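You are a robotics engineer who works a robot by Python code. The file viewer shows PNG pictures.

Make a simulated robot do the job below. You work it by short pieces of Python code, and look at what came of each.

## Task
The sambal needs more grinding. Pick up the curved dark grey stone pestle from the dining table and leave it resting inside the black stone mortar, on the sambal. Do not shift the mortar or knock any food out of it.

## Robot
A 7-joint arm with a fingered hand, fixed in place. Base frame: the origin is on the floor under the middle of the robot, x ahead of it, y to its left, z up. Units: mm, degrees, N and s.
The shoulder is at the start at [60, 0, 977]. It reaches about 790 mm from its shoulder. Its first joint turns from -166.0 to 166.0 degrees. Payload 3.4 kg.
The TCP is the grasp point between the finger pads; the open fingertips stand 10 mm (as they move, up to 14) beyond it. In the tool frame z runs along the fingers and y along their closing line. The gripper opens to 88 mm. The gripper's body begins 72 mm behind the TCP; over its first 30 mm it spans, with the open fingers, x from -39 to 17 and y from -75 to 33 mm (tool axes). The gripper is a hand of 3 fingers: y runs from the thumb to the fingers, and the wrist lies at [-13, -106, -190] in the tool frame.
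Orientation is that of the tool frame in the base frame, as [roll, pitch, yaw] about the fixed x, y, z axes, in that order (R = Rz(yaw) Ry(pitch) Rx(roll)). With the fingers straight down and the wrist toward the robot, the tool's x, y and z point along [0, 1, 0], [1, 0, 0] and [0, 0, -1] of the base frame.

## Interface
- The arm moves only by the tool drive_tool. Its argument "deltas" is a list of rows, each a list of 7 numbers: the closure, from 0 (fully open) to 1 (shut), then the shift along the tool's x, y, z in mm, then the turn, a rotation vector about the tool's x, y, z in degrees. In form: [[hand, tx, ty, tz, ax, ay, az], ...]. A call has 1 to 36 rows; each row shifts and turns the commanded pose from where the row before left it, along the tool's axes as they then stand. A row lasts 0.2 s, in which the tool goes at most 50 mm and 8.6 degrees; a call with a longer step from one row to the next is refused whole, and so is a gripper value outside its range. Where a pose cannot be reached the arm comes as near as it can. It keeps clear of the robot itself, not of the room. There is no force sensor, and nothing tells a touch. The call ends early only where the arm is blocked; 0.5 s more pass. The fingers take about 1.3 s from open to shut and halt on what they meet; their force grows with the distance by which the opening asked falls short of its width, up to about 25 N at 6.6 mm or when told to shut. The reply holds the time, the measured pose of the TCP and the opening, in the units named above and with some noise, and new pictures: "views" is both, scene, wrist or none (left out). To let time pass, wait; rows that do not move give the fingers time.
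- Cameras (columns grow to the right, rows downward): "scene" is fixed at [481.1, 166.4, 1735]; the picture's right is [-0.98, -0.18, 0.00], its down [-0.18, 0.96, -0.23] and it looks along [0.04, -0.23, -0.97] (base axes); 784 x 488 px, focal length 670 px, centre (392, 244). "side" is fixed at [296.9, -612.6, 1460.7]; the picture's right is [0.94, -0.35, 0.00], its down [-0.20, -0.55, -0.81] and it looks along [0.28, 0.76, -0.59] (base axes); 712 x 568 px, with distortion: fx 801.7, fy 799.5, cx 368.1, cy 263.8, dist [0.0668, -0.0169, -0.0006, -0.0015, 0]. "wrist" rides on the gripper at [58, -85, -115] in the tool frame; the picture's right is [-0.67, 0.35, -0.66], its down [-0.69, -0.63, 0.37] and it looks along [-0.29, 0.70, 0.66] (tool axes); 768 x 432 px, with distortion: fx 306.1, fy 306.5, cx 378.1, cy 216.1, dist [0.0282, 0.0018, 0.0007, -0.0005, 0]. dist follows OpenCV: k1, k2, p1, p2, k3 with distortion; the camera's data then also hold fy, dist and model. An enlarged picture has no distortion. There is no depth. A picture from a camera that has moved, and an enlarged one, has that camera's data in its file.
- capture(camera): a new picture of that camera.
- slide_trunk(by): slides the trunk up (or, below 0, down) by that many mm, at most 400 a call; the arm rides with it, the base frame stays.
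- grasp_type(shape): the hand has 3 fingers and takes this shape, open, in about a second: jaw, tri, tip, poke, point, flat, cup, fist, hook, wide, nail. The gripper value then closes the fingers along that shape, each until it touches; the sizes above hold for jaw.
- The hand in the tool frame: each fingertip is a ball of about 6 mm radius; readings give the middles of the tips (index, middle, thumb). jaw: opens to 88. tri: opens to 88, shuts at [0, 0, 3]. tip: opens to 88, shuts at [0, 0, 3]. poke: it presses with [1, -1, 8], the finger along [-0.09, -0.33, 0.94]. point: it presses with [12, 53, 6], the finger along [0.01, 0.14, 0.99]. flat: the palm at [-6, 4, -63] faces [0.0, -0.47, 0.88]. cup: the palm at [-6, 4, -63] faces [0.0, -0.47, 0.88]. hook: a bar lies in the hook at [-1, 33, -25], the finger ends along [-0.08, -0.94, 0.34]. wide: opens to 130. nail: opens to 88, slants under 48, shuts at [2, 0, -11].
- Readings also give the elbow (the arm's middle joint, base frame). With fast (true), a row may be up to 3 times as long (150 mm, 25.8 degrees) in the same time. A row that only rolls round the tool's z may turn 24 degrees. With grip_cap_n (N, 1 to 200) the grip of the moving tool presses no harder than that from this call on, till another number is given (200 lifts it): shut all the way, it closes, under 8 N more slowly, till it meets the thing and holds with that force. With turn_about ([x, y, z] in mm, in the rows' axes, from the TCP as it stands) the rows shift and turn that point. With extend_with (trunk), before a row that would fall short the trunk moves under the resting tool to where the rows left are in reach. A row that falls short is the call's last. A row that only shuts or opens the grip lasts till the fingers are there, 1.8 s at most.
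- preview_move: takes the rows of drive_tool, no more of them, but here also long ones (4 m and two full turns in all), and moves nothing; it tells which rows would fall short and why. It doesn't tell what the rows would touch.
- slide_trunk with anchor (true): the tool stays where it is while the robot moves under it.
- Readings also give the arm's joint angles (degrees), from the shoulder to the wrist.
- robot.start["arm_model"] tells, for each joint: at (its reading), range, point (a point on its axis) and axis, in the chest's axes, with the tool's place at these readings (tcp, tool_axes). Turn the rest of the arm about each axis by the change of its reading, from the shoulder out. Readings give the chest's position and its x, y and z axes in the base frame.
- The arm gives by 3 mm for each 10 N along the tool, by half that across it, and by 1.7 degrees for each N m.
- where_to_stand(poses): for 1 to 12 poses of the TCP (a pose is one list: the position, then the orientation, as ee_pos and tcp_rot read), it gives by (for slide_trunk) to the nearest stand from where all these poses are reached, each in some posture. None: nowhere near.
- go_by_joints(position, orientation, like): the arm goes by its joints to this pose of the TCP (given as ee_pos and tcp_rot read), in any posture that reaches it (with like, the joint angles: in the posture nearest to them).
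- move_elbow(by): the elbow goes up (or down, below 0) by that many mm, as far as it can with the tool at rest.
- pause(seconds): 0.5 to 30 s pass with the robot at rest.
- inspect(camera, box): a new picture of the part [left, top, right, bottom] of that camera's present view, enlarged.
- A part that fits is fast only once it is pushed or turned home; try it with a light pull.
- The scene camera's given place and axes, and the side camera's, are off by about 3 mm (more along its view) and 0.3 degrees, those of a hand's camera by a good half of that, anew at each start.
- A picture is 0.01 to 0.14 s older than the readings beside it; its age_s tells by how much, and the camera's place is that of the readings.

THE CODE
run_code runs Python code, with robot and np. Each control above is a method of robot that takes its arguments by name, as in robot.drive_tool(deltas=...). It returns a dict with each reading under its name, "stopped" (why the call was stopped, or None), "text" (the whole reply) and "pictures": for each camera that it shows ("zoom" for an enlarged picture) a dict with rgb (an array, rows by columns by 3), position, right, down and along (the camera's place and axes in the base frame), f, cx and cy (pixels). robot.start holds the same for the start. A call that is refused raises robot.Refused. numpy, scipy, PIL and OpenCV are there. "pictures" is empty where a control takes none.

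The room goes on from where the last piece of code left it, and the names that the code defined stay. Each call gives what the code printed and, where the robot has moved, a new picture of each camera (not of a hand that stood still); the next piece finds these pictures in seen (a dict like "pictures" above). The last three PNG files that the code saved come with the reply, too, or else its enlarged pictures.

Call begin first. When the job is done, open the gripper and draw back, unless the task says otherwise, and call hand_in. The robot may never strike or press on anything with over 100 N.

Request:
begin()

```text
The code runs in /workdir/runs/start0.
time_s: 0.0
ee_pos: [300.3, -157.5, 1110.3]
tcp_rot: [-180.0, -0.1, 90.0]
opening: 87.5
shape: jaw
fingertips: [[4.4, 49.3, 2.0], [-9.2, 50.0, 2.8], [0.8, -50.6, 0.6]]
joint angles: [54.9, -26.4, 2.0, 108.6, 30.7, 75.5, -54.9]
elbow: [14.1, 67.3, 1224.7]
trunk travel left (down, up): [-450.0, 140.0]
chest position: [-0.7, 0.6, 977.3]
chest axes: [[1.0, 0.0002, 0.0008], [-0.0002, 1.0, -0.0005], [-0.0008, 0.0005, 1.0]]
at 0 s; pictures: scene, wrist, side
```

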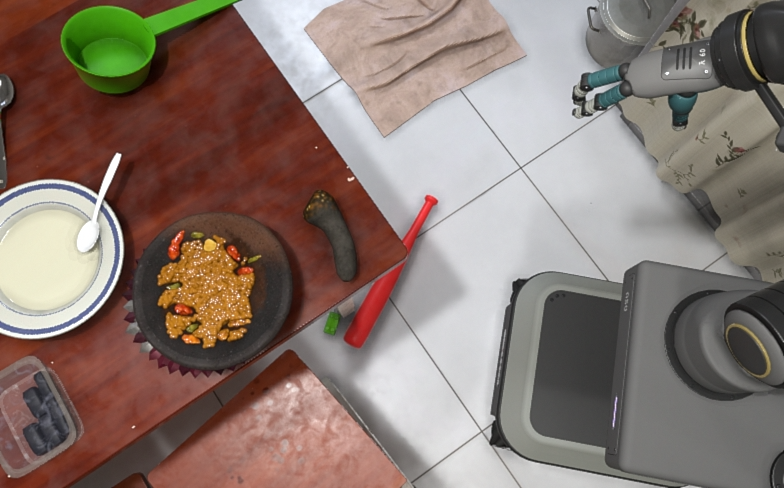

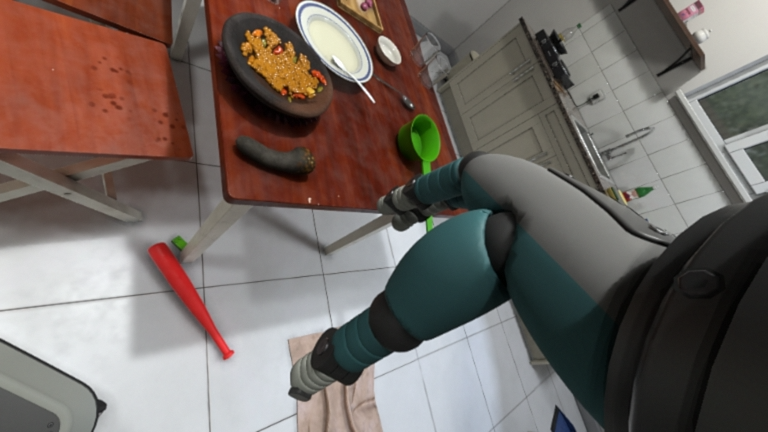

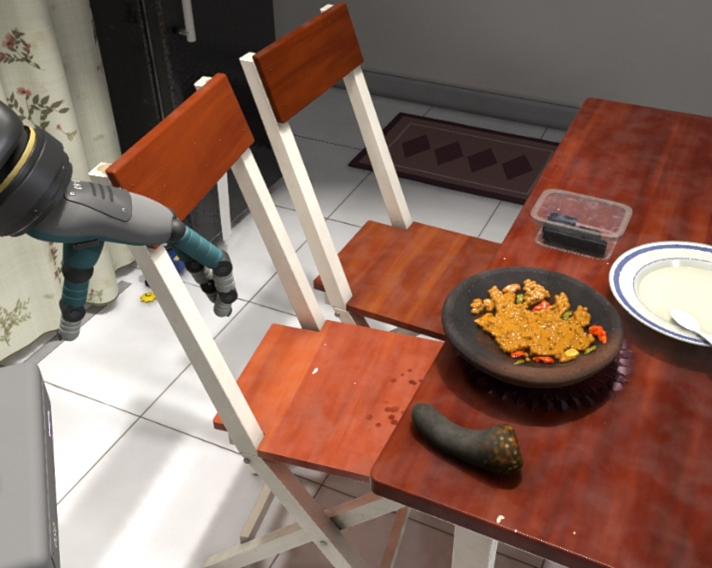

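```python
import numpy as np, cv2
from PIL import Image
print(robot.start.keys())
print(robot.start['arm_model'])
for k,v in robot.start['pictures'].items():
    print(k,{a:b for a,b in v.items() if a!='rgb'})
z1=robot.inspect(camera='scene',box=[280,170,400,300])['pictures']['zoom']
z2=robot.inspect(camera='side',box=[390,380,550,500])['pictures']['zoom']
z3=robot.inspect(camera='wrist',box=[210,110,340,200])['pictures']['zoom']
for z in (z1,z2,z3): print({a:b for a,b in z.items() if a!='rgb'}, z['rgb'].shape)
```

```text
dict_keys(['stopped', 'text', 'time_s', 'ee_pos', 'tcp_rot', 'opening', 'shape', 'fingertips', 'joint angles', 'elbow', 'trunk travel left (down, up)', 'chest position', 'chest axes', 'pictures', 'arm_model'])
{'at': [54.91, -26.36, 1.96, 108.61, 30.66, 75.46, -54.89], 'range': [[-164.0, 164.0], [-84.0, 118.0], [-147.0, 147.0], [2.0, 147.0], [-164.0, 164.0], [-115.0, 115.0], [-172.0, 172.0]], 'point': [[60.7, -0.4, -153.2], [60.8, -0.4, 0.3], [40.9, 27.9, 70.3], [13.1, 69.6, 248.9], [70.0, -5.1, 296.1], [195.9, -172.3, 324.4], [238.0, -172.3, 268.4]], 'axis': [[-0.0008, 0.0005, -1.0], [0.8182, 0.5749, -0.0004], [-0.2546, 0.3629, 0.8964], [0.8001, 0.5996, -0.0155], [0.5959, -0.7918, 0.1338], [0.6536, 0.5751, 0.492], [0.6012, 0.0004, -0.7991]], 'slides': [False, False, False, False, False, False, False], 'tcp': [301.6, -159.6, 134.5], 'tool_axes': [[-0.0001, 1.0, 0.0003], [1.0, 0.0001, -0.0008], [-0.0008, 0.0003, -1.0]]}
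scene {'position': array([ 481.1,  166.4, 1735. ]), 'right': array([-0.9834, -0.1815,  0.    ]), 'down': array([-0.1765,  0.9561, -0.2339]), 'along': array([ 0.0424, -0.23  , -0.9723]), 'f': 670.4, 'cx': 392.0, 'cy': 244.0, 'age_s': 0.039}
wrist {'position': array([ 216.5, -102. , 1225.1]), 'right': array([ 0.3478, -0.6687,  0.6572]), 'down': array([-0.6282, -0.6866, -0.3661]), 'along': array([ 0.696 , -0.2856, -0.6588]), 'f': 306.1, 'cx': 378.1, 'cy': 216.1, 'fy': 306.5, 'dist': array([ 0.0282,  0.0018,  0.0007, -0.0005,  0.    ]), 'model': 'radial', 'age_s': 0.021}
side {'position': array([ 296.9, -612.6, 1460.7]), 'right': array([ 0.938 , -0.3466,  0.    ]), 'down': array([-0.2029, -0.5491, -0.8108]), 'along': array([ 0.281 ,  0.7605, -0.5854]), 'f': 801.7, 'cx': 368.1, 'cy': 263.8, 'fy': 799.5, 'dist': array([ 0.0668, -0.0169, -0.0006, -0.0015,  0.    ]), 'model': 'radial', 'age_s': 0.034}
{'position': array([ 481.1,  166.4, 1735. ]), 'right': array([-0.9834, -0.1815,  0.    ]), 'down': array([-0.1765,  0.9561, -0.2339]), 'along': array([ 0.0424, -0.23  , -0.9723]), 'f': 2516.5, 'cx': 587.2, 'cy': 277.8, 'age_s': 0.039} (488, 784, 3)
{'position': array([ 296.9, -612.6, 1460.7]), 'right': array([ 0.938 , -0.3466,  0.    ]), 'down': array([-0.2029, -0.5491, -0.8108]), 'along': array([ 0.281 ,  0.7605, -0.5854]), 'f': 3580.8, 'cx': -97.9, 'cy': -500.3, 'age_s': 0.034} (571, 712, 3)
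{'position': array([ 216.5, -102. , 1225.1]), 'right': array([ 0.3478, -0.6687,  0.6572]), 'down': array([-0.6282, -0.6866, -0.3661]), 'along': array([ 0.696 , -0.2856, -0.6588]), 'f': 1486.5, 'cx': 880.3, 'cy': 512.9, 'age_s': 0.021} (435, 768, 3)
at 0 s; pictures: 002_zoom.png, 003_zoom.png, 004_zoom.png
```

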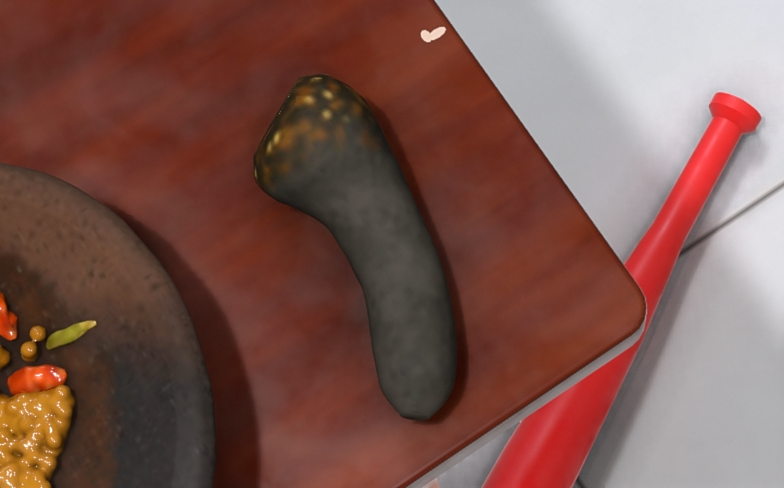

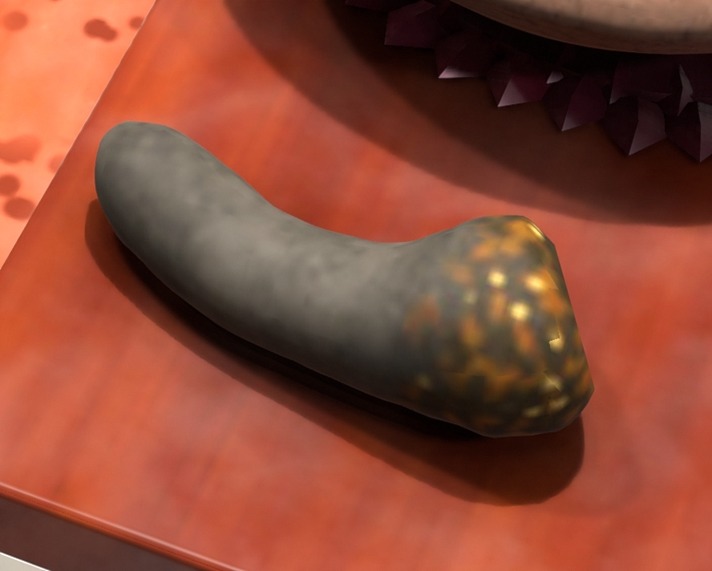

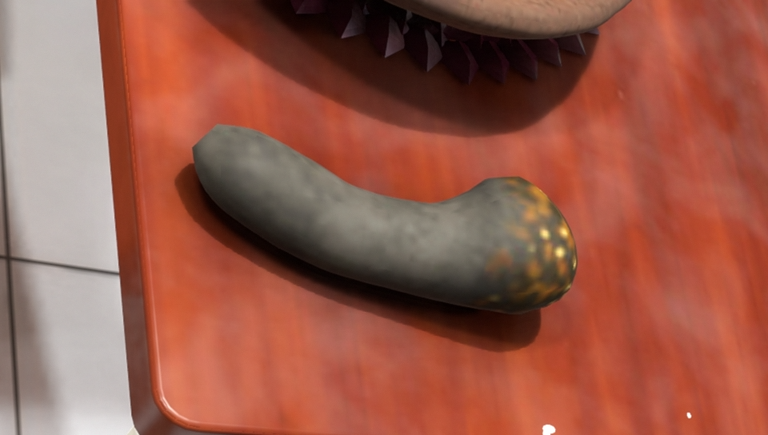

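```python
def ray(c,u,v):
    if 'dist' in c and c.get('dist') is not None:
        K=np.array([[c['f'],0,c['cx']],[0,c.get('fy',c['f']),c['cy']],[0,0,1]])
        x,y=cv2.undistortPoints(np.array([[[u,v]]],float),K,np.array(c['dist'],float))[0,0]
    else:
        x=(u-c['cx'])/c['f'];y=(v-c['cy'])/c['f']
    d=np.array(c['along'])+x*np.array(c['right'])+y*np.array(c['down'])
    return np.array(c['position'],float),d/np.linalg.norm(d)
def tri(*obs):
    A=np.zeros((3,3));b=np.zeros(3);rs=[]
    for c,u,v in obs:
        o,d=ray(c,u,v);M=np.eye(3)-np.outer(d,d);A+=M;b+=M@o;rs.append((o,M))
    p=np.linalg.solve(A,b)
    return p.round(1),[round(float(np.linalg.norm(M@(p-o))),1) for o,M in rs]
def onz(c,u,v,z):
    o,d=ray(c,u,v);return (o+d*(z-o[2])/d[2]).round(1)
def proj(c,P):
    P=np.atleast_2d(np.array(P,float))-np.array(c['position'])
    x=P@np.array(c['right']);y=P@np.array(c['down']);z=P@np.array(c['along'])
    x=x/z;y=y/z
    if c.get('dist') is not None:
        k1,k2,p1,p2,k3=c['dist'];r2=x*x+y*y;g=1+k1*r2+k2*r2*r2+k3*r2**3
        x,y=x*g+2*p1*x*y+p2*(r2+2*x*x),y*g+p1*(r2+2*y*y)+2*p2*x*y
    return np.stack([c['f']*x+c['cx'],c.get('fy',c['f'])*y+c['cy']],1)
S=robot.start['pictures']
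print('crumb',tri((z1,433,35),(S['side'],500,519),(z3,548,430)))
print('corner',tri((z1,645,312),(S['side'],372,478),(z3,165,413)))
print('handle end',tri((z1,420,400),(z2,125,155),(z3,215,153)))
print('head',tri((z1,310,145),(z2,505,325),(z3,520,245)))
print('bright spot',tri((z1,328,114),(z2,519,311),(z3,545,234)))
m1=robot.inspect(camera='scene',box=[110,195,310,390])['pictures']['zoom']
m2=robot.inspect(camera='side',box=[430,250,650,425])['pictures']['zoom']
m3=robot.inspect(camera='wrist',box=[200,0,350,130])['pictures']['zoom']
```

```text
crumb (array([ 609.8, -160.7,  746.7]), [5.1, 2.7, 3.7])
corner (array([503.1, -60.6, 741.9]), [4.7, 2.9, 3.1])
handle end (array([582.3,  -5.3, 764.8]), [4.2, 2.0, 2.6])
head (array([645. , -99.1, 774.9]), [6.0, 2.0, 4.8])
bright spot (array([ 640.1, -106.5,  792.5]), [6.9, 4.9, 5.2])
at 0 s; pictures: 005_zoom.png, 006_zoom.png, 007_zoom.png
```

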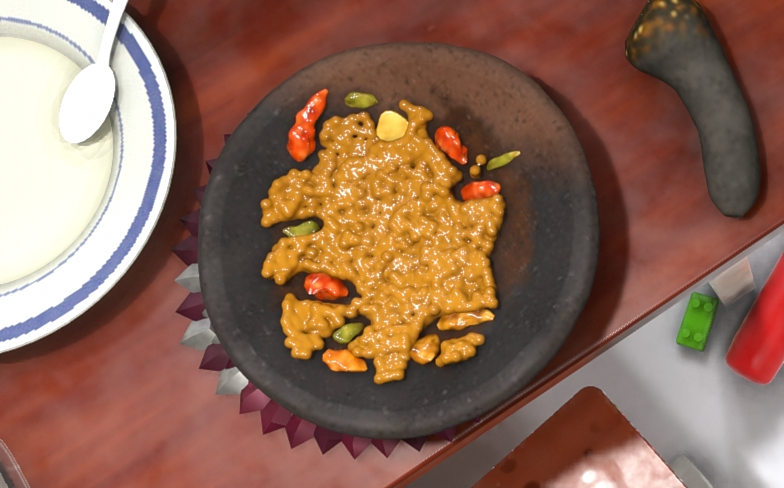

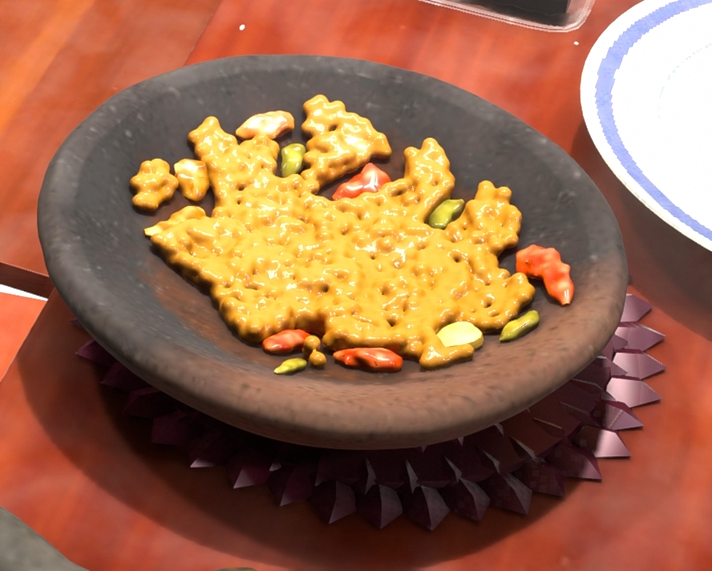

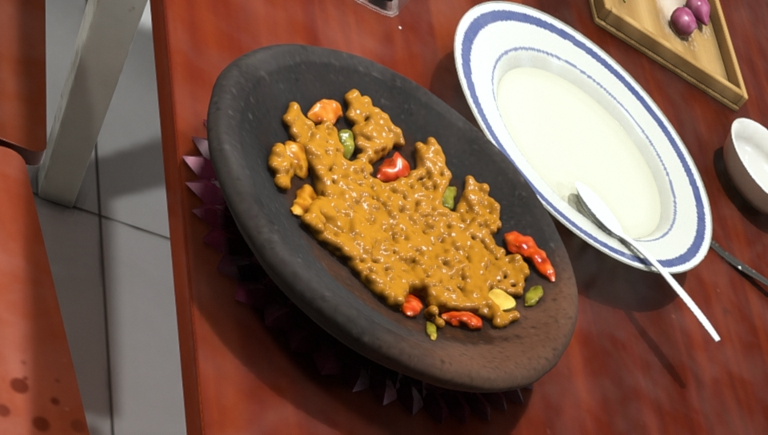

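```python
feat={'garlic':((391,125),(459,334),(502,298)),
'green1':((361,100),(520,325),(533,295)),
'redtip':((326,91),(566,303),(553,280)),
'red2':((451,145),(368,358),(463,319)),
'green small':((503,160),(291,366),(432,330)),
'green2':((301,229),(446,212),(450,197)),
'red3':((325,286),(363,181),(393,167)),
'green3':((348,332),(292,158),(346,142)),
'orange':((344,360),(266,124),(324,111)),
}
for k,(a,b,c) in feat.items():
    print(k,tri((m1,*a),(m2,*b),(m3,*c)),tri((m1,*a),(m2,*b)))
from scipy.optimize import least_squares
rim1=[(400,42),(500,62),(570,125),(598,225),(580,310),(520,390),(440,432),(380,439),(300,418),(235,365),(200,280),(201,210),(235,125),(300,70)]
rim2=[(38,215),(60,150),(130,88),(200,62),(290,54),(400,69),(500,108),(580,170),(625,250),(620,320),(570,385),(480,430),(370,449),(250,432),(140,375),(65,295)]
rim3=[(208,120),(225,70),(285,44),(360,57),(450,105),(530,190),(572,270),(575,335),(540,380),(490,392),(420,380),(330,335),(260,265),(220,185)]
for z in (780,790,800,810):
  for c,r in ((m1,rim1),(m2,rim2),(m3,rim3)):
    P=np.array([onz(c,u,v,z) for u,v in r])
    s=least_squares(lambda p:np.hypot(P[:,0]-p[0],P[:,1]-p[1])-p[2],[750,50,110])
    print(z,s.x.round(1),np.std(s.fun).round(1))
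```

```text
garlic (array([782.7,  -9.2, 799.2]), [4.5, 2.7, 3.7]) (array([783.3,  -8. , 794.2]), [2.6, 2.6])
green1 (array([801.2, -19.2, 805.6]), [4.6, 2.5, 3.2]) (array([801.9, -18.1, 801.3]), [2.9, 2.9])
redtip (array([820. , -19.8, 811.4]), [4.6, 2.5, 3.5]) (array([820.8, -18.5, 806.8]), [2.7, 2.7])
red2 (array([747.2,  -4.9, 794. ]), [4.3, 2.2, 3.4]) (array([747.6,  -3.5, 789.5]), [2.5, 2.5])
green small (array([715.7,  -1.3, 797. ]), [4.8, 2.6, 3.5]) (array([715.8,   0. , 792.5]), [3.0, 3.0])
green2 (array([819.3,  58.3, 795.3]), [4.6, 2.4, 3.5]) (array([820.1,  59.9, 790.6]), [2.6, 2.6])
red3 (array([798.2,  87.9, 794.4]), [4.3, 2.6, 2.8]) (array([798.7,  89.1, 790.5]), [3.0, 3.0])
green3 (array([778.5, 110.6, 795.3]), [4.3, 2.5, 3.2]) (array([779. , 112.1, 790.9]), [2.7, 2.7])
orange (array([774.4, 126.8, 802.2]), [3.9, 2.5, 2.9]) (array([774.8, 128.1, 798.2]), [2.5, 2.5])
780 [765.8  52.1 116. ] 0.9
780 [780.1  76.4 119.8] 2.4
780 [801.7  61.7 124.8] 3.1
790 [762.8  53.3 114.7] 0.9
790 [773.   66.2 118. ] 2.4
790 [788.6  58.1 122.1] 3.1
800 [759.8  54.5 113.5] 0.9
800 [765.9  56.1 116.3] 2.4
800 [775.4  54.4 119.2] 3.0
810 [756.8  55.7 112.3] 0.9
810 [758.8  46.  114.5] 2.3
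810 [762.3  50.7 116.4] 2.9
at 0 s; pictures: none, as the robot has not moved
```

```python
from scipy.spatial.transform import Rotation as Rot
def RM(rpy): return Rot.from_euler('xyz',rpy,degrees=True).as_matrix()
state={'r':robot.start}
def cur():
    r=state['r'];return np.array(r['ee_pos'],float),RM(r['tcp_rot'])
def rows_to(p0,R0,p1,R1,g,step=30,astep=6,ease=True):
    p1=np.array(p1,float)
    rv=Rot.from_matrix(R0.T@R1).as_rotvec()
    n=max(1,int(np.ceil(max(np.linalg.norm(p1-p0)/step,np.degrees(np.linalg.norm(rv))/astep))))
    if ease and n>2:
        w=np.array([.35,.7]+[1]*(n-2)+[.7,.35])
    else: w=np.ones(n)
    ts=np.cumsum(w)/w.sum()
    rows=[];p=p0;R=R0
    for t in ts:
        pn=p0+(p1-p0)*t;Rn=R0@Rot.from_rotvec(rv*t).as_matrix()
        rows.append([float(g)]+[float(a) for a in R.T@(pn-p)]+[float(a) for a in Rot.from_matrix(R.T@Rn).as_rotvec(degrees=True)])
        p,R=pn,Rn
    return rows
def show(r):
    state['r']=r
    print({k:r.get(k) for k in ('stopped','time_s','ee_pos','tcp_rot','opening','fingertips','joint angles','elbow')})
def go(p1,rpy,g,step=30,astep=6,views='none',**kw):
    p0,R0=cur();R1=RM(rpy) if np.ndim(rpy)==1 else rpy
    r=robot.drive_tool(deltas=rows_to(p0,R0,p1,R1,g,step,astep),views=views,**kw);show(r);return r
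L=[(403,417),(380,385),(369,320),(358,270),(330,228),(300,211),(262,190),(254,160)]
Rr=[(432,417),(455,375),(455,310),(440,250),(410,190),(385,135),(355,92),(322,74)]
for a,b in zip(L,Rr):
    A=onz(z1,*a,765);B=onz(z1,*b,765);print(A,B,((A+B)/2).round(1),np.linalg.norm(A-B).round(1))
p0,R0=cur()
print(robot.preview_move(deltas=rows_to(p0,R0,[590,-75,920],RM([180,0,120]),0))['text'])
print(robot.where_to_stand(poses=[[610,-65,762,180,0,120],[762,53,815,180,0,120],[762,53,900,180,0,120],[610,-65,900,180,0,120]])['text'])
```

```text
[584.1   5.1 765. ] [572.9   3.  765. ] [578.5   4.  765. ] 11.4
[595.5  -5.8 765. ] [567.3 -15.  765. ] [581.4 -10.4 765. ] 29.7
[605.  -30.6 765. ] [572.4 -40.7 765. ] [588.7 -35.7 765. ] 34.1
[613.4 -49.7 765. ] [583.  -63.6 765. ] [598.2 -56.6 765. ] 33.4
[627.9 -64.5 765. ] [599.6 -85.7 765. ] [613.8 -75.1 765. ] 35.4
[641.1 -69.2 765. ] [ 614.  -106.4  765. ] [627.6 -87.8 765. ] 46.0
[657.8 -75.  765. ] [ 629.6 -121.9  765. ] [643.7 -98.4 765. ] 54.7
[663.6 -86.6 765. ] [ 644.2 -126.9  765. ] [ 653.9 -106.8  765. ] 44.7
every row is in reach
fingertips at the last pose, as now bent (base frame): [[630.0, -48.0, 919.0], [638.0, -60.0, 918.0], [547.0, -102.0, 920.0]]
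by: None
at 0 s; pictures: scene, wrist, side
```

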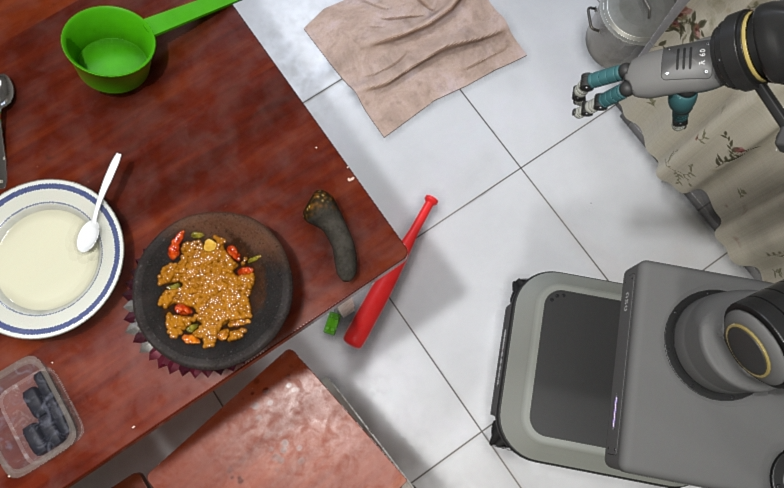

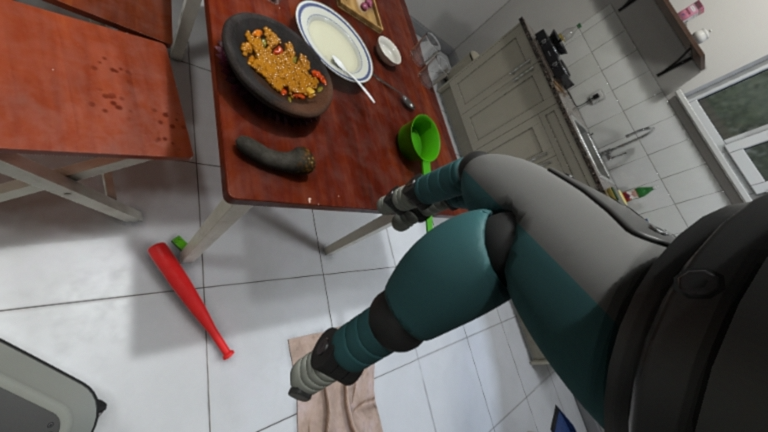

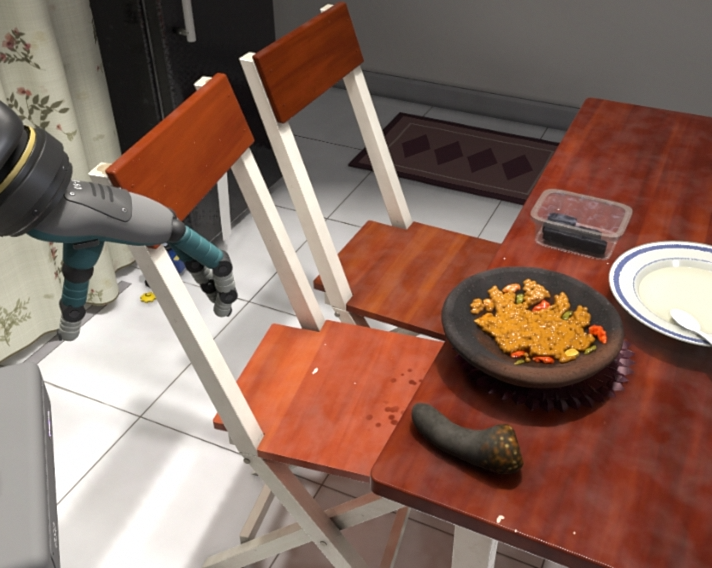

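```python
for P in ([610,-65,762],[610,-65,900],[762,53,815],[762,53,880]):
    for yaw in (90,105,120,135):
        print(P,yaw,repr(robot.where_to_stand(poses=[P+[180,0,yaw]])['text']))
```

```text
[610, -65, 762] 90 'by: 0.0'
[610, -65, 762] 105 'by: 0.0'
[610, -65, 762] 120 'by: 0.0'
[610, -65, 762] 135 'by: 0.0'
[610, -65, 900] 90 'by: 0.0'
[610, -65, 900] 105 'by: 100.0'
[610, -65, 900] 120 'by: 100.0'
[610, -65, 900] 135 'by: 100.0'
[762, 53, 815] 90 'by: None'
[762, 53, 815] 105 'by: None'
[762, 53, 815] 120 'by: None'
[762, 53, 815] 135 'by: None'
[762, 53, 880] 90 'by: None'
[762, 53, 880] 105 'by: None'
[762, 53, 880] 120 'by: None'
[762, 53, 880] 135 'by: None'
at 0 s; pictures: scene, wrist, side
```

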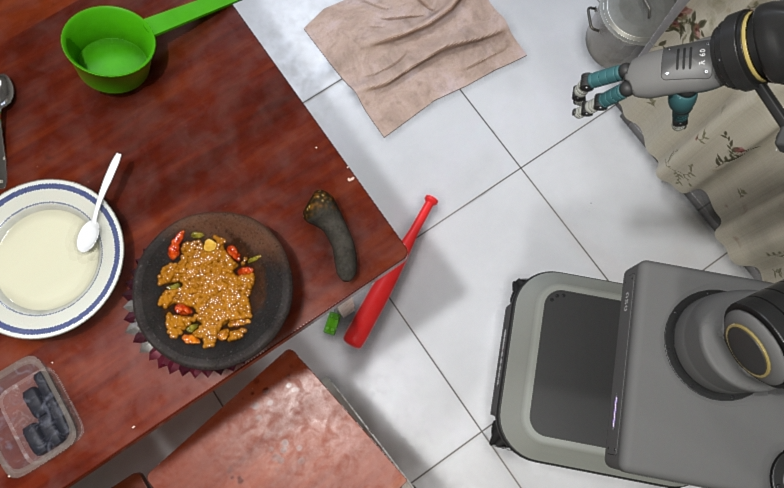

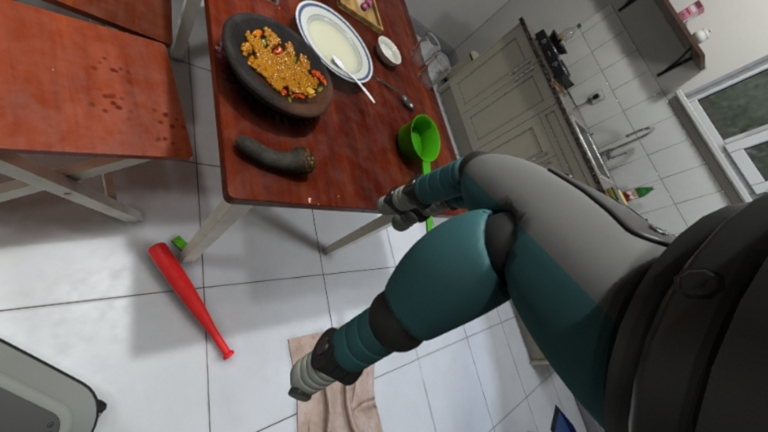

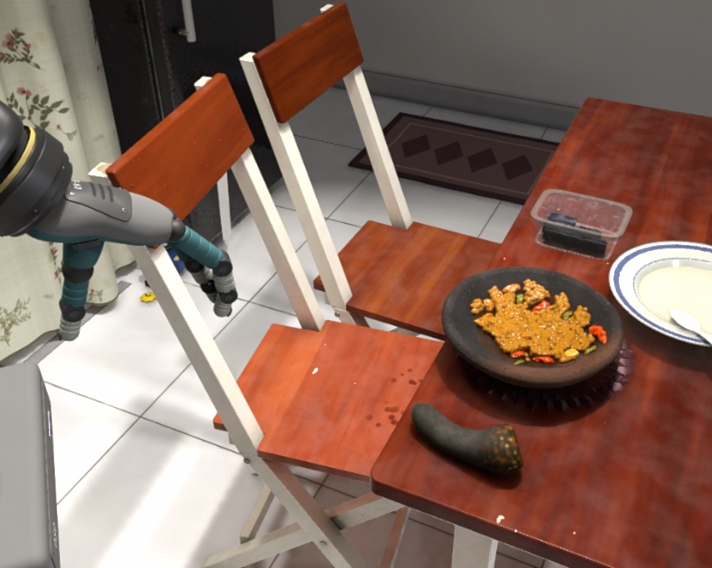

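```python
def RT(az,tilt,side=0):
    return Rot.from_euler('z',az,degrees=True).as_matrix()@Rot.from_euler('y',-tilt,degrees=True).as_matrix()@Rot.from_euler('x',side,degrees=True).as_matrix()@RM([180,0,90])
def rpy(R): return [float(a) for a in Rot.from_matrix(R).as_euler('xyz',degrees=True)]
for P in ([770,45,812],[770,45,870]):
    for az in (0,15,30):
        print(P,az,[(t,robot.where_to_stand(poses=[P+rpy(RT(az,t))])['text']) for t in (10,14,18,22,26)])
r=go([560,-90,930],RT(30,12),0,step=35)
```

```text
[770, 45, 812] 0 [(10, 'by: None'), (14, 'by: None'), (18, 'by: None'), (22, 'by: 0.0'), (26, 'by: 0.0')]
[770, 45, 812] 15 [(10, 'by: None'), (14, 'by: None'), (18, 'by: None'), (22, 'by: None'), (26, 'by: 0.0')]
[770, 45, 812] 30 [(10, 'by: None'), (14, 'by: None'), (18, 'by: None'), (22, 'by: None'), (26, 'by: None')]
[770, 45, 870] 0 [(10, 'by: None'), (14, 'by: None'), (18, 'by: None'), (22, 'by: 0.0'), (26, 'by: 0.0')]
[770, 45, 870] 15 [(10, 'by: None'), (14, 'by: None'), (18, 'by: None'), (22, 'by: None'), (26, 'by: 0.0')]
[770, 45, 870] 30 [(10, 'by: None'), (14, 'by: None'), (18, 'by: None'), (22, 'by: None'), (26, 'by: None')]
{'stopped': None, 'time_s': 3.0, 'ee_pos': [560.3, -92.0, 930.4], 'tcp_rot': [168.3, 0.3, 119.8], 'opening': 87.6, 'fingertips': [[4.4, 49.3, 2.0], [-9.2, 50.0, 2.8], [0.8, -50.6, 0.6]], 'joint angles': [36.1, 22.3, 14.2, 95.4, 51.4, 43.1, -87.1], 'elbow': [167.0, -69.9, 1202.8]}
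at 3 s; pictures: scene, wrist, side
```

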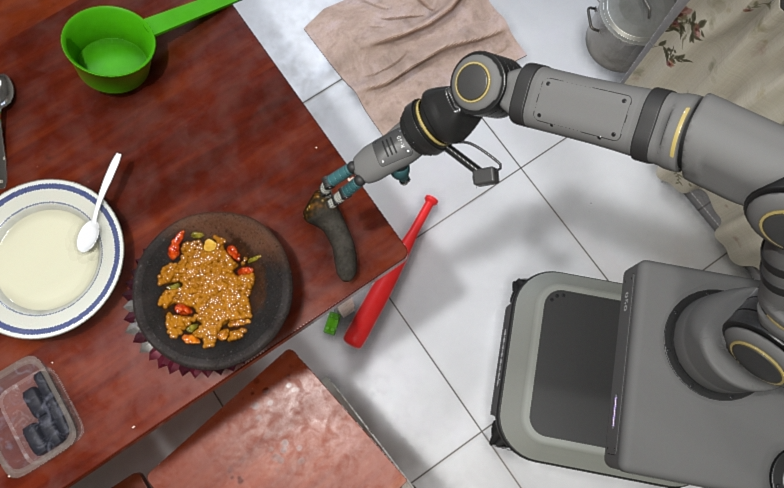

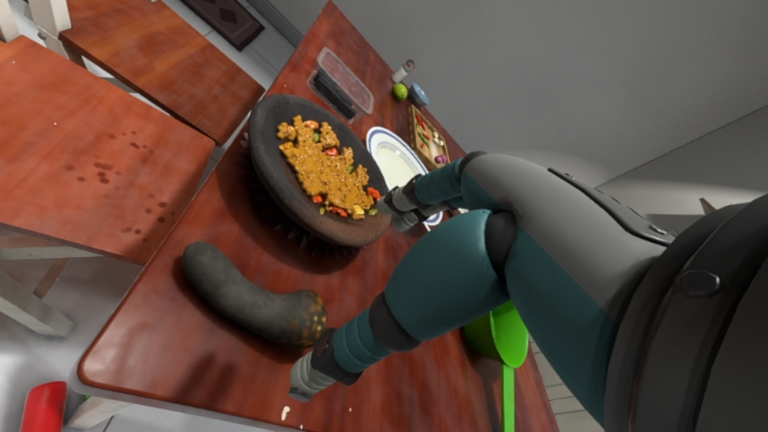

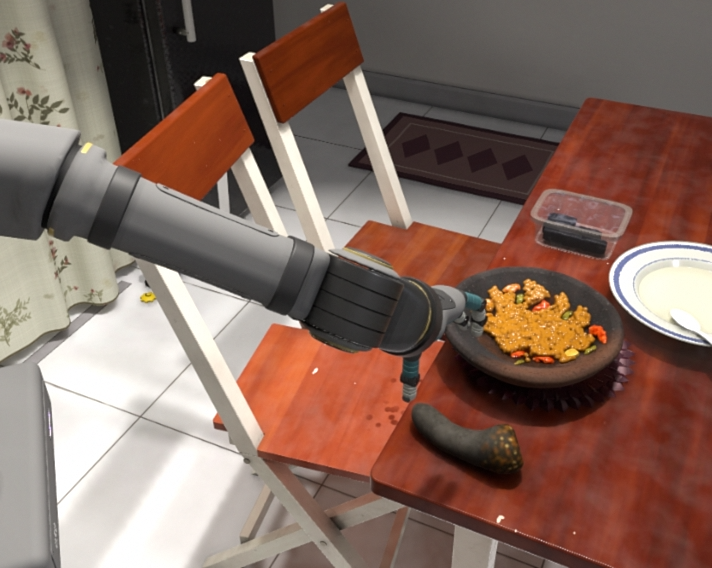

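```python
W1=seen['wrist'];SC1=seen['scene'];SD1=seen['side']
w1a=robot.inspect(camera='wrist',box=[60,225,380,432])['pictures']['zoom']
w1b=robot.inspect(camera='wrist',box=[230,85,410,260])['pictures']['zoom']
s1=robot.inspect(camera='side',box=[380,270,520,420])['pictures']['zoom']
p,R=cur()
for t in state['r']['fingertips']:
    P=p+R@np.array(t);print(P.round(1),proj(s1,P).round(1),proj(SC1,P).round(1),proj(W1,P).round(1))
```

```text
[600.3 -64.  938.4] [[401.2 204.9]] [[331.2 199.7]] [[387.7 206.2]]
[607.8 -75.3 937.8] [[445.7 226.4]] [[327.2 190.2]] [[401.6 221.2]]
[ 517.  -115.9  919.5] [[183.3 465.4]] [[404.4 177.3]] [[310.3 371.4]]
at 3 s; pictures: 060_zoom.png, 061_zoom.png, 062_zoom.png
```

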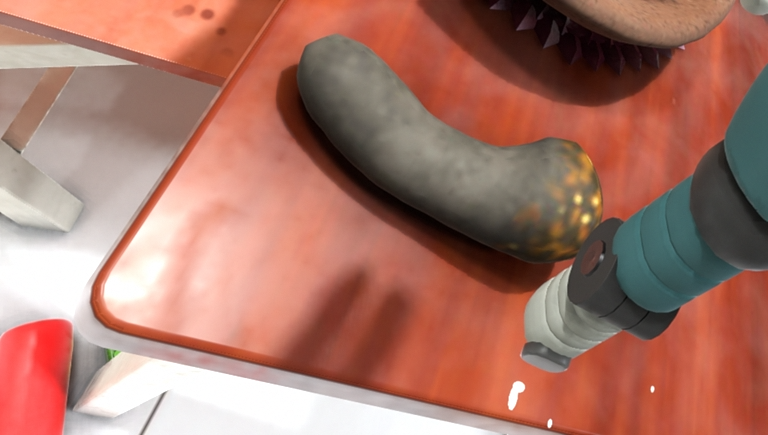

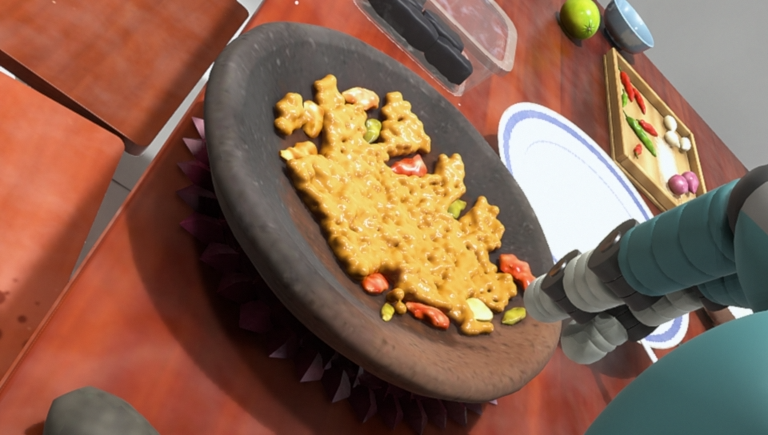

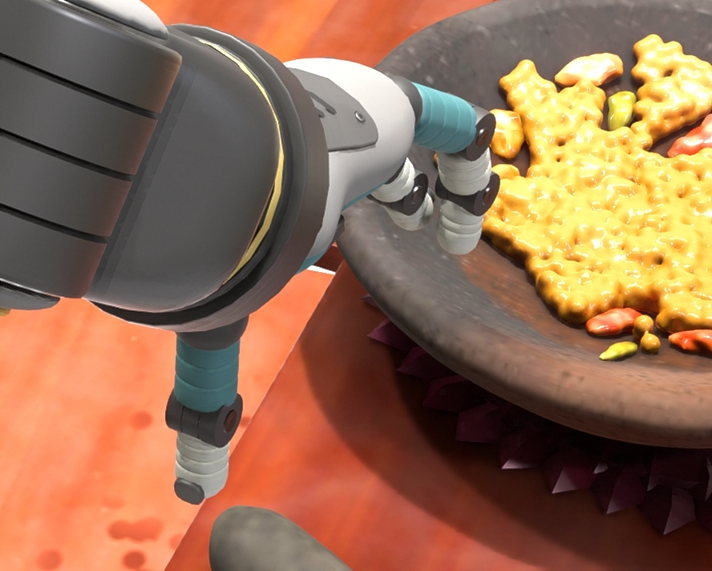

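```python
c1=robot.inspect(camera='scene',box=[290,130,440,225])['pictures']['zoom']
c2=robot.inspect(camera='side',box=[470,470,600,568])['pictures']['zoom']
Image.fromarray(c1['rgb']).save('a.png');Image.fromarray(c2['rgb']).save('b.png')
im=Image.fromarray(S['wrist']['rgb']).crop((290,170,360,220)).resize((840,600),Image.BICUBIC);im.save('c.png')
```

```text
at 3 s; pictures: a.png, b.png, c.png
```

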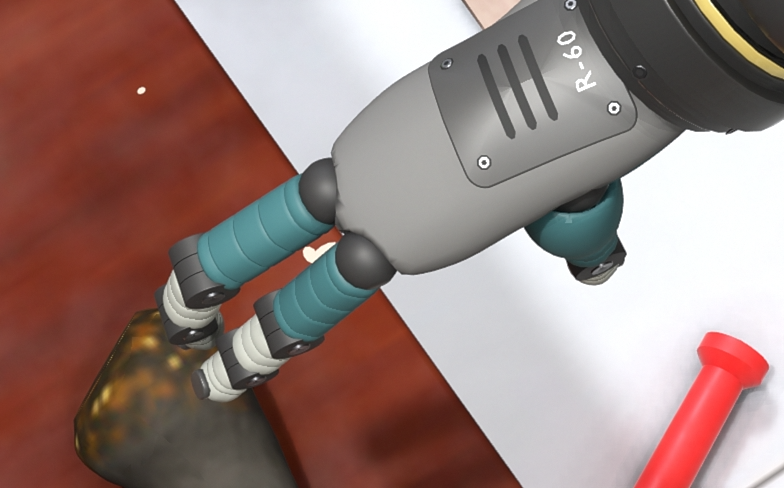

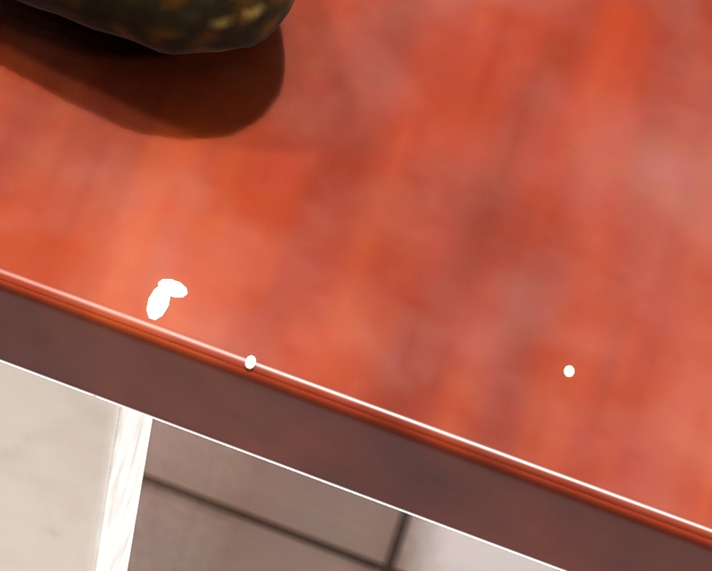

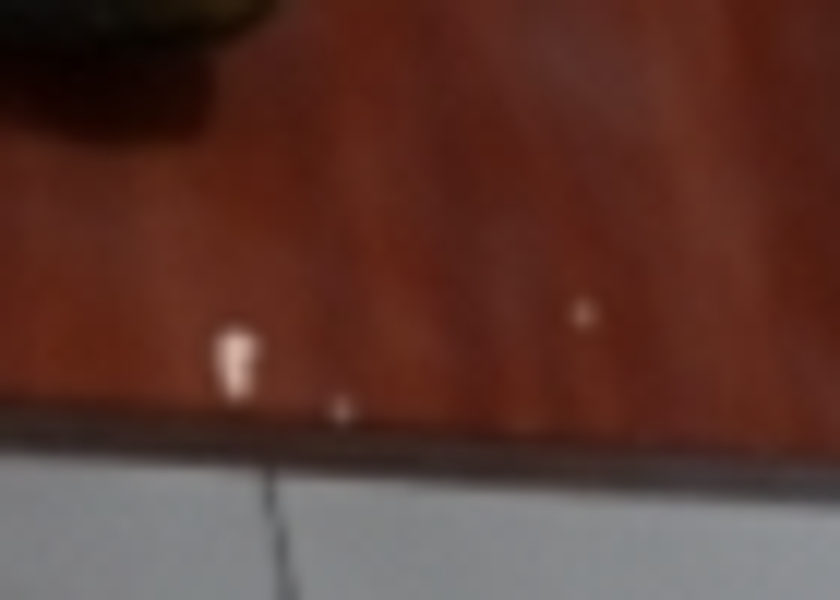

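```python
W0=S['wrist']
obs=[] # (group, cam, name, u, v, sigma_px)
def add(g,c,n,u,v,s): obs.append((g,c,n,u,v,s))
for k,(a,b,c) in feat.items():
    add('sc',m1,k,*a,2.5);add('sd',m2,k,*b,3);add('w0',m3,k,*c,3)
for k,uv in {'garlic':(480,309),'green1':(514,316),'red2':(428,314),'green small':(387,312),'green2':(456,208),'red3':(409,166),'green3':(372,130),'orange':(360,97)}.items(): add('w1',w1b,k,*uv,4)
add('sc',c1,'cr3',141,90.5,1);add('sd',c2,'cr3',569,371,1);add('w1',w1a,'cr3',652.5,389,1);add('w0',z3,'cr3',689,415,1)
add('sd',c2,'cr2',250.5,362,1);add('w1',w1a,'cr2',550,423,1);add('sc',S['scene'],'cr2',347.5,167.5,1);add('w0',W0,'cr2',290+342/12,170+410/12,.5)
add('sc',z1,'cr1',433,35,2);add('sd',c2,'cr1',165,297,3);add('w1',w1a,'cr1',516,394,2);add('w0',W0,'cr1',290+236/12,170+360/12,.5)
add('sd',z2,'sp',519,311,2);add('w0',z3,'sp',545,234,2);add('w1',w1a,'sp',578,199,2)
p,R=cur();tips=[p+R@np.array(t) for t in state['r']['fingertips']]
fixed={'mid':tips[1],'th':tips[2],'ix':tips[0]}
add('sd',s1,'mid',459,236,6);add('sd',s1,'th',200,480,6);add('sc',c1,'ix',216,383,7)
names=sorted({o[2] for o in obs}-set(fixed))
P0={n:tri(*[(o[1],o[3],o[4]) for o in obs if o[2]==n])[0] for n in names}
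def adj(c,d):
    c=dict(c);Rr_=Rot.from_rotvec(np.radians(d[3:])).as_matrix()
    c['position']=np.array(c['position'])+d[:3]
    for k in ('right','down','along'): c[k]=Rr_@np.array(c[k])
    return c
def wadj(c,m,e):
    A=np.array([c['right'],c['down'],c['along']]).T
    return adj(c,np.r_[A@m[:3],A@m[3:]]+e)
def camof(x,g,c):
    if g=='sc':return adj(c,x[0:6])
    if g=='sd':return adj(c,x[6:12])
    if g=='w0':return wadj(c,x[12:18],x[18:24])
    if g=='w1':return wadj(c,x[12:18],x[24:30])
    return wadj(c,x[12:18],np.zeros(6))
sig=np.array([3,3,5,.3,.3,.3]+[3,4,4,.3,.3,.3]+[1.7,1.7,2.5,.17,.17,.17]+[1,1,1,.15,.15,.15]*2)
def res(x):
    out=list(x[:30]/sig)
    for g,c,n,u,v,s in obs:
        P=fixed[n] if n in fixed else x[30+3*names.index(n):33+3*names.index(n)]
        out+=list((proj(camof(x,g,c),P)[0]-[u,v])/s)
    return np.array(out)
sol=least_squares(res,np.r_[np.zeros(30),np.concatenate([P0[n] for n in names])],loss='soft_l1')
X=sol.x;print(X[:30].reshape(5,6).round(2),np.sqrt(np.mean(res(X)**2)))
C=np.linalg.inv(sol.jac.T@sol.jac)
for i,n in enumerate(names): print(n,X[30+3*i:33+3*i].round(1),np.sqrt(np.diag(C))[30+3*i:33+3*i].round(1))
for o,r_ in zip(obs,res(X)[30:].reshape(-1,2)):
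    if np.abs(r_).max()>1.5: print(o[0],o[2],r_.round(1))
```

```text
[[ 0.3  -1.92  0.2  -0.24  0.03 -0.  ]
 [-0.78  2.05  2.16  0.13  0.23 -0.02]
 [ 0.31  0.65  1.2   0.01 -0.01 -0.07]
 [-0.42  0.07 -0.29  0.03  0.11  0.02]
 [ 0.57 -0.11  0.24 -0.01 -0.11  0.01]] 0.49536221803372366
cr1 [ 605.3 -162.4  752.8] [1.5 1.3 2.4]
cr2 [ 613.8 -180.7  752.5] [1.4 1.3 2.3]
cr3 [ 668.7 -203.4  752.5] [1.5 1.3 2.3]
garlic [777.8 -11.4 803.6] [2.1 1.7 2.7]
green small [711.1  -3.6 801.8] [1.9 1.7 2.6]
green1 [796.4 -21.3 809.9] [2.1 1.7 2.7]
green2 [814.3  55.8 799.6] [2.3 1.9 2.9]
green3 [773.5 107.5 800. ] [2.2 2.  2.9]
orange [769.5 123.7 806.8] [2.2 2.  2.9]
red2 [742.4  -7.1 798.7] [2.  1.7 2.7]
red3 [793.2  85.1 798.9] [2.2 2.  2.9]
redtip [815.2 -21.7 815.4] [2.2 1.8 2.8]
sp [ 639.5 -106.7  795.2] [1.6 1.6 2.6]
sd sp [ 0.7 -4.3]
w0 sp [-0.7  2.1]
at 3 s; pictures: none, as the robot has not moved
```

```python
polys={
'sc':(z1,[(403,417),(432,418),(448,398),(456,370),(456,320),(447,275),(435,238),(412,193),(397,160),(380,122),(360,95),(335,78),(318,73),(300,78),(275,115),(256,152),(254,172),(263,190),(282,203),(310,215),(330,230),(348,258),(362,288),(369,320),(374,365),(383,395)]),
'sd':(z2,[(95,180),(99,145),(112,127),(135,121),(170,126),(205,148),(240,180),(275,207),(320,227),(370,241),(405,243),(440,232),(475,217),(520,215),(540,226),(554,245),(575,315),(594,390),(585,412),(560,430),(495,437),(465,428),(410,405),(350,384),(290,358),(235,335),(185,300),(140,262),(108,222)]),
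'w0':(z3,[(193,148),(216,124),(250,128),(285,145),(320,166),(360,189),(400,199),(435,203),(460,195),(488,178),(520,177),(548,195),(568,225),(577,258),(572,285),(552,303),(520,313),(480,309),(430,299),(380,287),(330,272),(280,248),(240,220),(208,192),(196,170)]),
'w1':(w1a,[(298,75),(305,47),(335,35),(362,43),(390,68),(415,97),(440,121),(470,137),(500,147),(525,144),(550,138),(575,143),(595,168),(602,200),(598,232),(575,257),(535,263),(505,252),(460,232),(420,210),(380,186),(345,158),(315,122),(301,97)])}
gx,gy,gz=np.meshgrid(np.arange(550,680,1.5),np.arange(-140,20,1.5),np.arange(748,815,1.5),indexing='ij')
V=np.stack([gx.ravel(),gy.ravel(),gz.ravel()],1);ok=np.ones(len(V),bool)
for g,(c,pl) in polys.items():
    m=np.zeros(c['rgb'].shape[:2],np.uint8);cv2.fillPoly(m,[np.array(pl)],1)
    uv=proj(camof(X,g,c),V).round().astype(int);ins=(uv[:,0]>=0)&(uv[:,0]<m.shape[1])&(uv[:,1]>=0)&(uv[:,1]<m.shape[0])
    o=np.zeros(len(V),bool);o[ins]=m[uv[ins,1],uv[ins,0]]>0;ok&=o
PV=V[ok];print('vol',len(PV)*1.5**3/1000,'com',PV.mean(0).round(1),PV.min(0),PV.max(0))
com=PV.mean(0)
az=np.radians(32);ey=np.array([np.cos(az),np.sin(az),0]);ex=np.array([-np.sin(az),np.cos(az),0])
a=(PV-com)@ex;b=(PV-com)@ey
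for s in np.arange(-60,90,8):
    k=np.abs(a-s)<1.5
    if k.sum()>3: print(s,'across',b[k].min().round(1),b[k].max().round(1),'mid',b[k].mean().round(1),'z',PV[k,2].min(),PV[k,2].max(),PV[k,2].mean().round(1))
for z in (810,815,820):
  for g,c,r_ in (('sc',m1,rim1),('sd',m2,rim2),('w0',m3,rim3)):
    P=np.array([onz(camof(X,g,c),u,v,z) for u,v in r_])
    s=least_squares(lambda p:np.hypot(P[:,0]-p[0],P[:,1]-p[1])-p[2],[750,50,110])
    print(z,s.x.round(1),np.std(s.fun).round(1))
```

```text
vol 239.776875 com [613.1 -72.8 776.2] [ 566.5 -126.5  748. ] [667.  -2. 814.]
-60 across -6.9 18.1 mid 4.1 z 757.0 791.5 774.4
-52 across -14.2 30.8 mid 6.7 z 748.0 805.0 774.4
-44 across -18.1 34.3 mid 6.8 z 748.0 814.0 777.6
-36 across -20.1 33.7 mid 7.0 z 748.0 814.0 779.6
-28 across -20.2 33.0 mid 5.6 z 748.0 814.0 780.3
-20 across -20.5 29.1 mid 2.3 z 748.0 814.0 779.3
-12 across -21.2 21.8 mid -2.0 z 748.0 814.0 777.1
-4 across -21.8 14.4 mid -4.8 z 748.0 814.0 775.8
4 across -22.4 12.5 mid -5.8 z 748.0 812.5 774.7
12 across -23.6 10.6 mid -7.0 z 748.0 812.5 774.4
20 across -23.7 10.8 mid -7.8 z 748.0 814.0 774.7
28 across -22.8 11.4 mid -7.4 z 748.0 814.0 774.1
36 across -22.1 13.6 mid -6.3 z 748.0 812.5 773.8
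44 across -20.7 15.9 mid -4.5 z 748.0 814.0 773.9
52 across -19.3 17.3 mid -2.8 z 748.0 814.0 774.3
60 across -17.0 17.9 mid -0.6 z 748.0 811.0 773.9
68 across -13.1 17.3 mid 1.3 z 748.0 799.0 771.8
76 across -6.2 13.3 mid 4.3 z 752.5 784.0 770.2
810 [756.9  49.7 112.4] 0.9
810 [756.9  51.2 114.8] 2.4
810 [758.   49.5 115.6] 2.8
815 [755.4  50.4 111.8] 0.9
815 [753.4  46.1 113.9] 2.4
815 [751.4  47.6 114.2] 2.8
820 [753.9  51.  111.2] 0.9
820 [749.8  41.1 113.1] 2.3
820 [744.9  45.8 112.8] 2.7
at 3 s; pictures: none, as the robot has not moved
```

```python
from scipy.interpolate import CubicSpline
ss=np.array([-36,-18,0,20,40,62.]);sd_=np.linspace(-36,62,80)
rays=[]
for g,(c,pl) in polys.items():
    cc=camof(X,g,c)
    for u,v in pl: rays.append(ray(cc,u,v))
O=np.array([r_[0] for r_ in rays]);D=np.array([r_[1] for r_ in rays])
def tube(x):
    f=CubicSpline(ss,x.reshape(6,3))(sd_)
    Cn=np.array([com[0],com[1],0])+sd_[:,None]*ex+f[:,0:1]*ey+f[:,1:2]*np.array([0,0,1.])
    return Cn,f[:,2]
def rs(x):
    Cn,rr=tube(x);d=Cn[None]-O[:,None];t=(d*D[:,None]).sum(2)
    dist=np.sqrt((d**2).sum(2)-t**2)-rr
    return dist.min(1)
x0=np.array([[7,777,26],[2,775,22],[-5,772,18],[-8,771,17],[-5,770,17],[0,770,15]],float).ravel()
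s=least_squares(rs,x0,loss='soft_l1');print(s.x.reshape(6,3).round(1),np.std(s.fun))
Cn,rr=tube(s.x)
ins=np.zeros(len(PV),bool)
for c_,r_ in zip(Cn,rr): ins|=np.linalg.norm(PV-c_,axis=1)<r_+.5
PM=PV[ins];cm=PM.mean(0);print('vol',ins.sum()*1.5**3/1000,'com',cm.round(1),(cm-com)@ex,(cm-com)@ey,PM[:,2].min())
for i in range(0,80,5): print(sd_[i].round(0),Cn[i].round(1),rr[i].round(1))
p0,R0=cur()
for P in ([745,45,815],[760,45,815]):
  for az_ in (0,10,20):
    for t in (14,18,22):
        rows=rows_to(p0,R0,P,RT(az_,t),0)
        print(P,az_,t,robot.preview_move(deltas=rows)['text'].split('\n')[0][:200])
```

```text
[[  6.7 779.3  26.7]
 [ -0.8 775.3  19.7]
 [ -5.  772.4  17.2]
 [ -6.5 770.3  16.6]
 [ -4.3 769.5  16.4]
 [  2.5 770.6  16.4]] 1.3395026028715815
vol 161.402625 com [615.6 -75.  774.8] -3.1513383268244786 1.0164789953769124 752.5
-36.0 [637.8 -99.8 779.3] 26.7
-30.0 [632.  -96.2 777.8] 23.6
-24.0 [626.5 -92.3 776.4] 21.2
-17.0 [621.4 -88.1 775.1] 19.5
-11.0 [616.7 -83.8 774. ] 18.4
-5.0 [612.2 -79.3 773.1] 17.6
1.0 [608.  -74.6 772.2] 17.1
7.0 [604.1 -69.7 771.5] 16.8
14.0 [600.4 -64.7 770.8] 16.7
20.0 [597.  -59.5 770.3] 16.6
26.0 [593.9 -54.1 769.9] 16.5
32.0 [591.2 -48.5 769.7] 16.5
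38.0 [588.8 -42.7 769.5] 16.4
45.0 [586.6 -36.7 769.6] 16.4
51.0 [584.8 -30.5 769.8] 16.4
57.0 [583.3 -24.2 770.2] 16.4
[745, 45, 815] 0 14 every row is in reach
[745, 45, 815] 0 18 every row is in reach
[745, 45, 815] 0 22 every row is in reach
[745, 45, 815] 10 14 every row is in reach
[745, 45, 815] 10 18 every row is in reach
[745, 45, 815] 10 22 every row is in reach
[745, 45, 815] 20 14 every row is in reach
[745, 45, 815] 20 18 every row is in reach
[745, 45, 815] 20 22 every row is in reach
[760, 45, 815] 0 14 every row is in reach
[760, 45, 815] 0 18 every row is in reach
[760, 45, 815] 0 22 every row is in reach
[760, 45, 815] 10 14 every row is in reach
[760, 45, 815] 10 18 every row is in reach
[760, 45, 815] 10 22 every row is in reach
[760, 45, 815] 20 14 every row is in reach
[760, 45, 815] 20 18 every row is in reach
[760, 45, 815] 20 22 every row is in reach
at 3 s; pictures: scene, wrist, side
```

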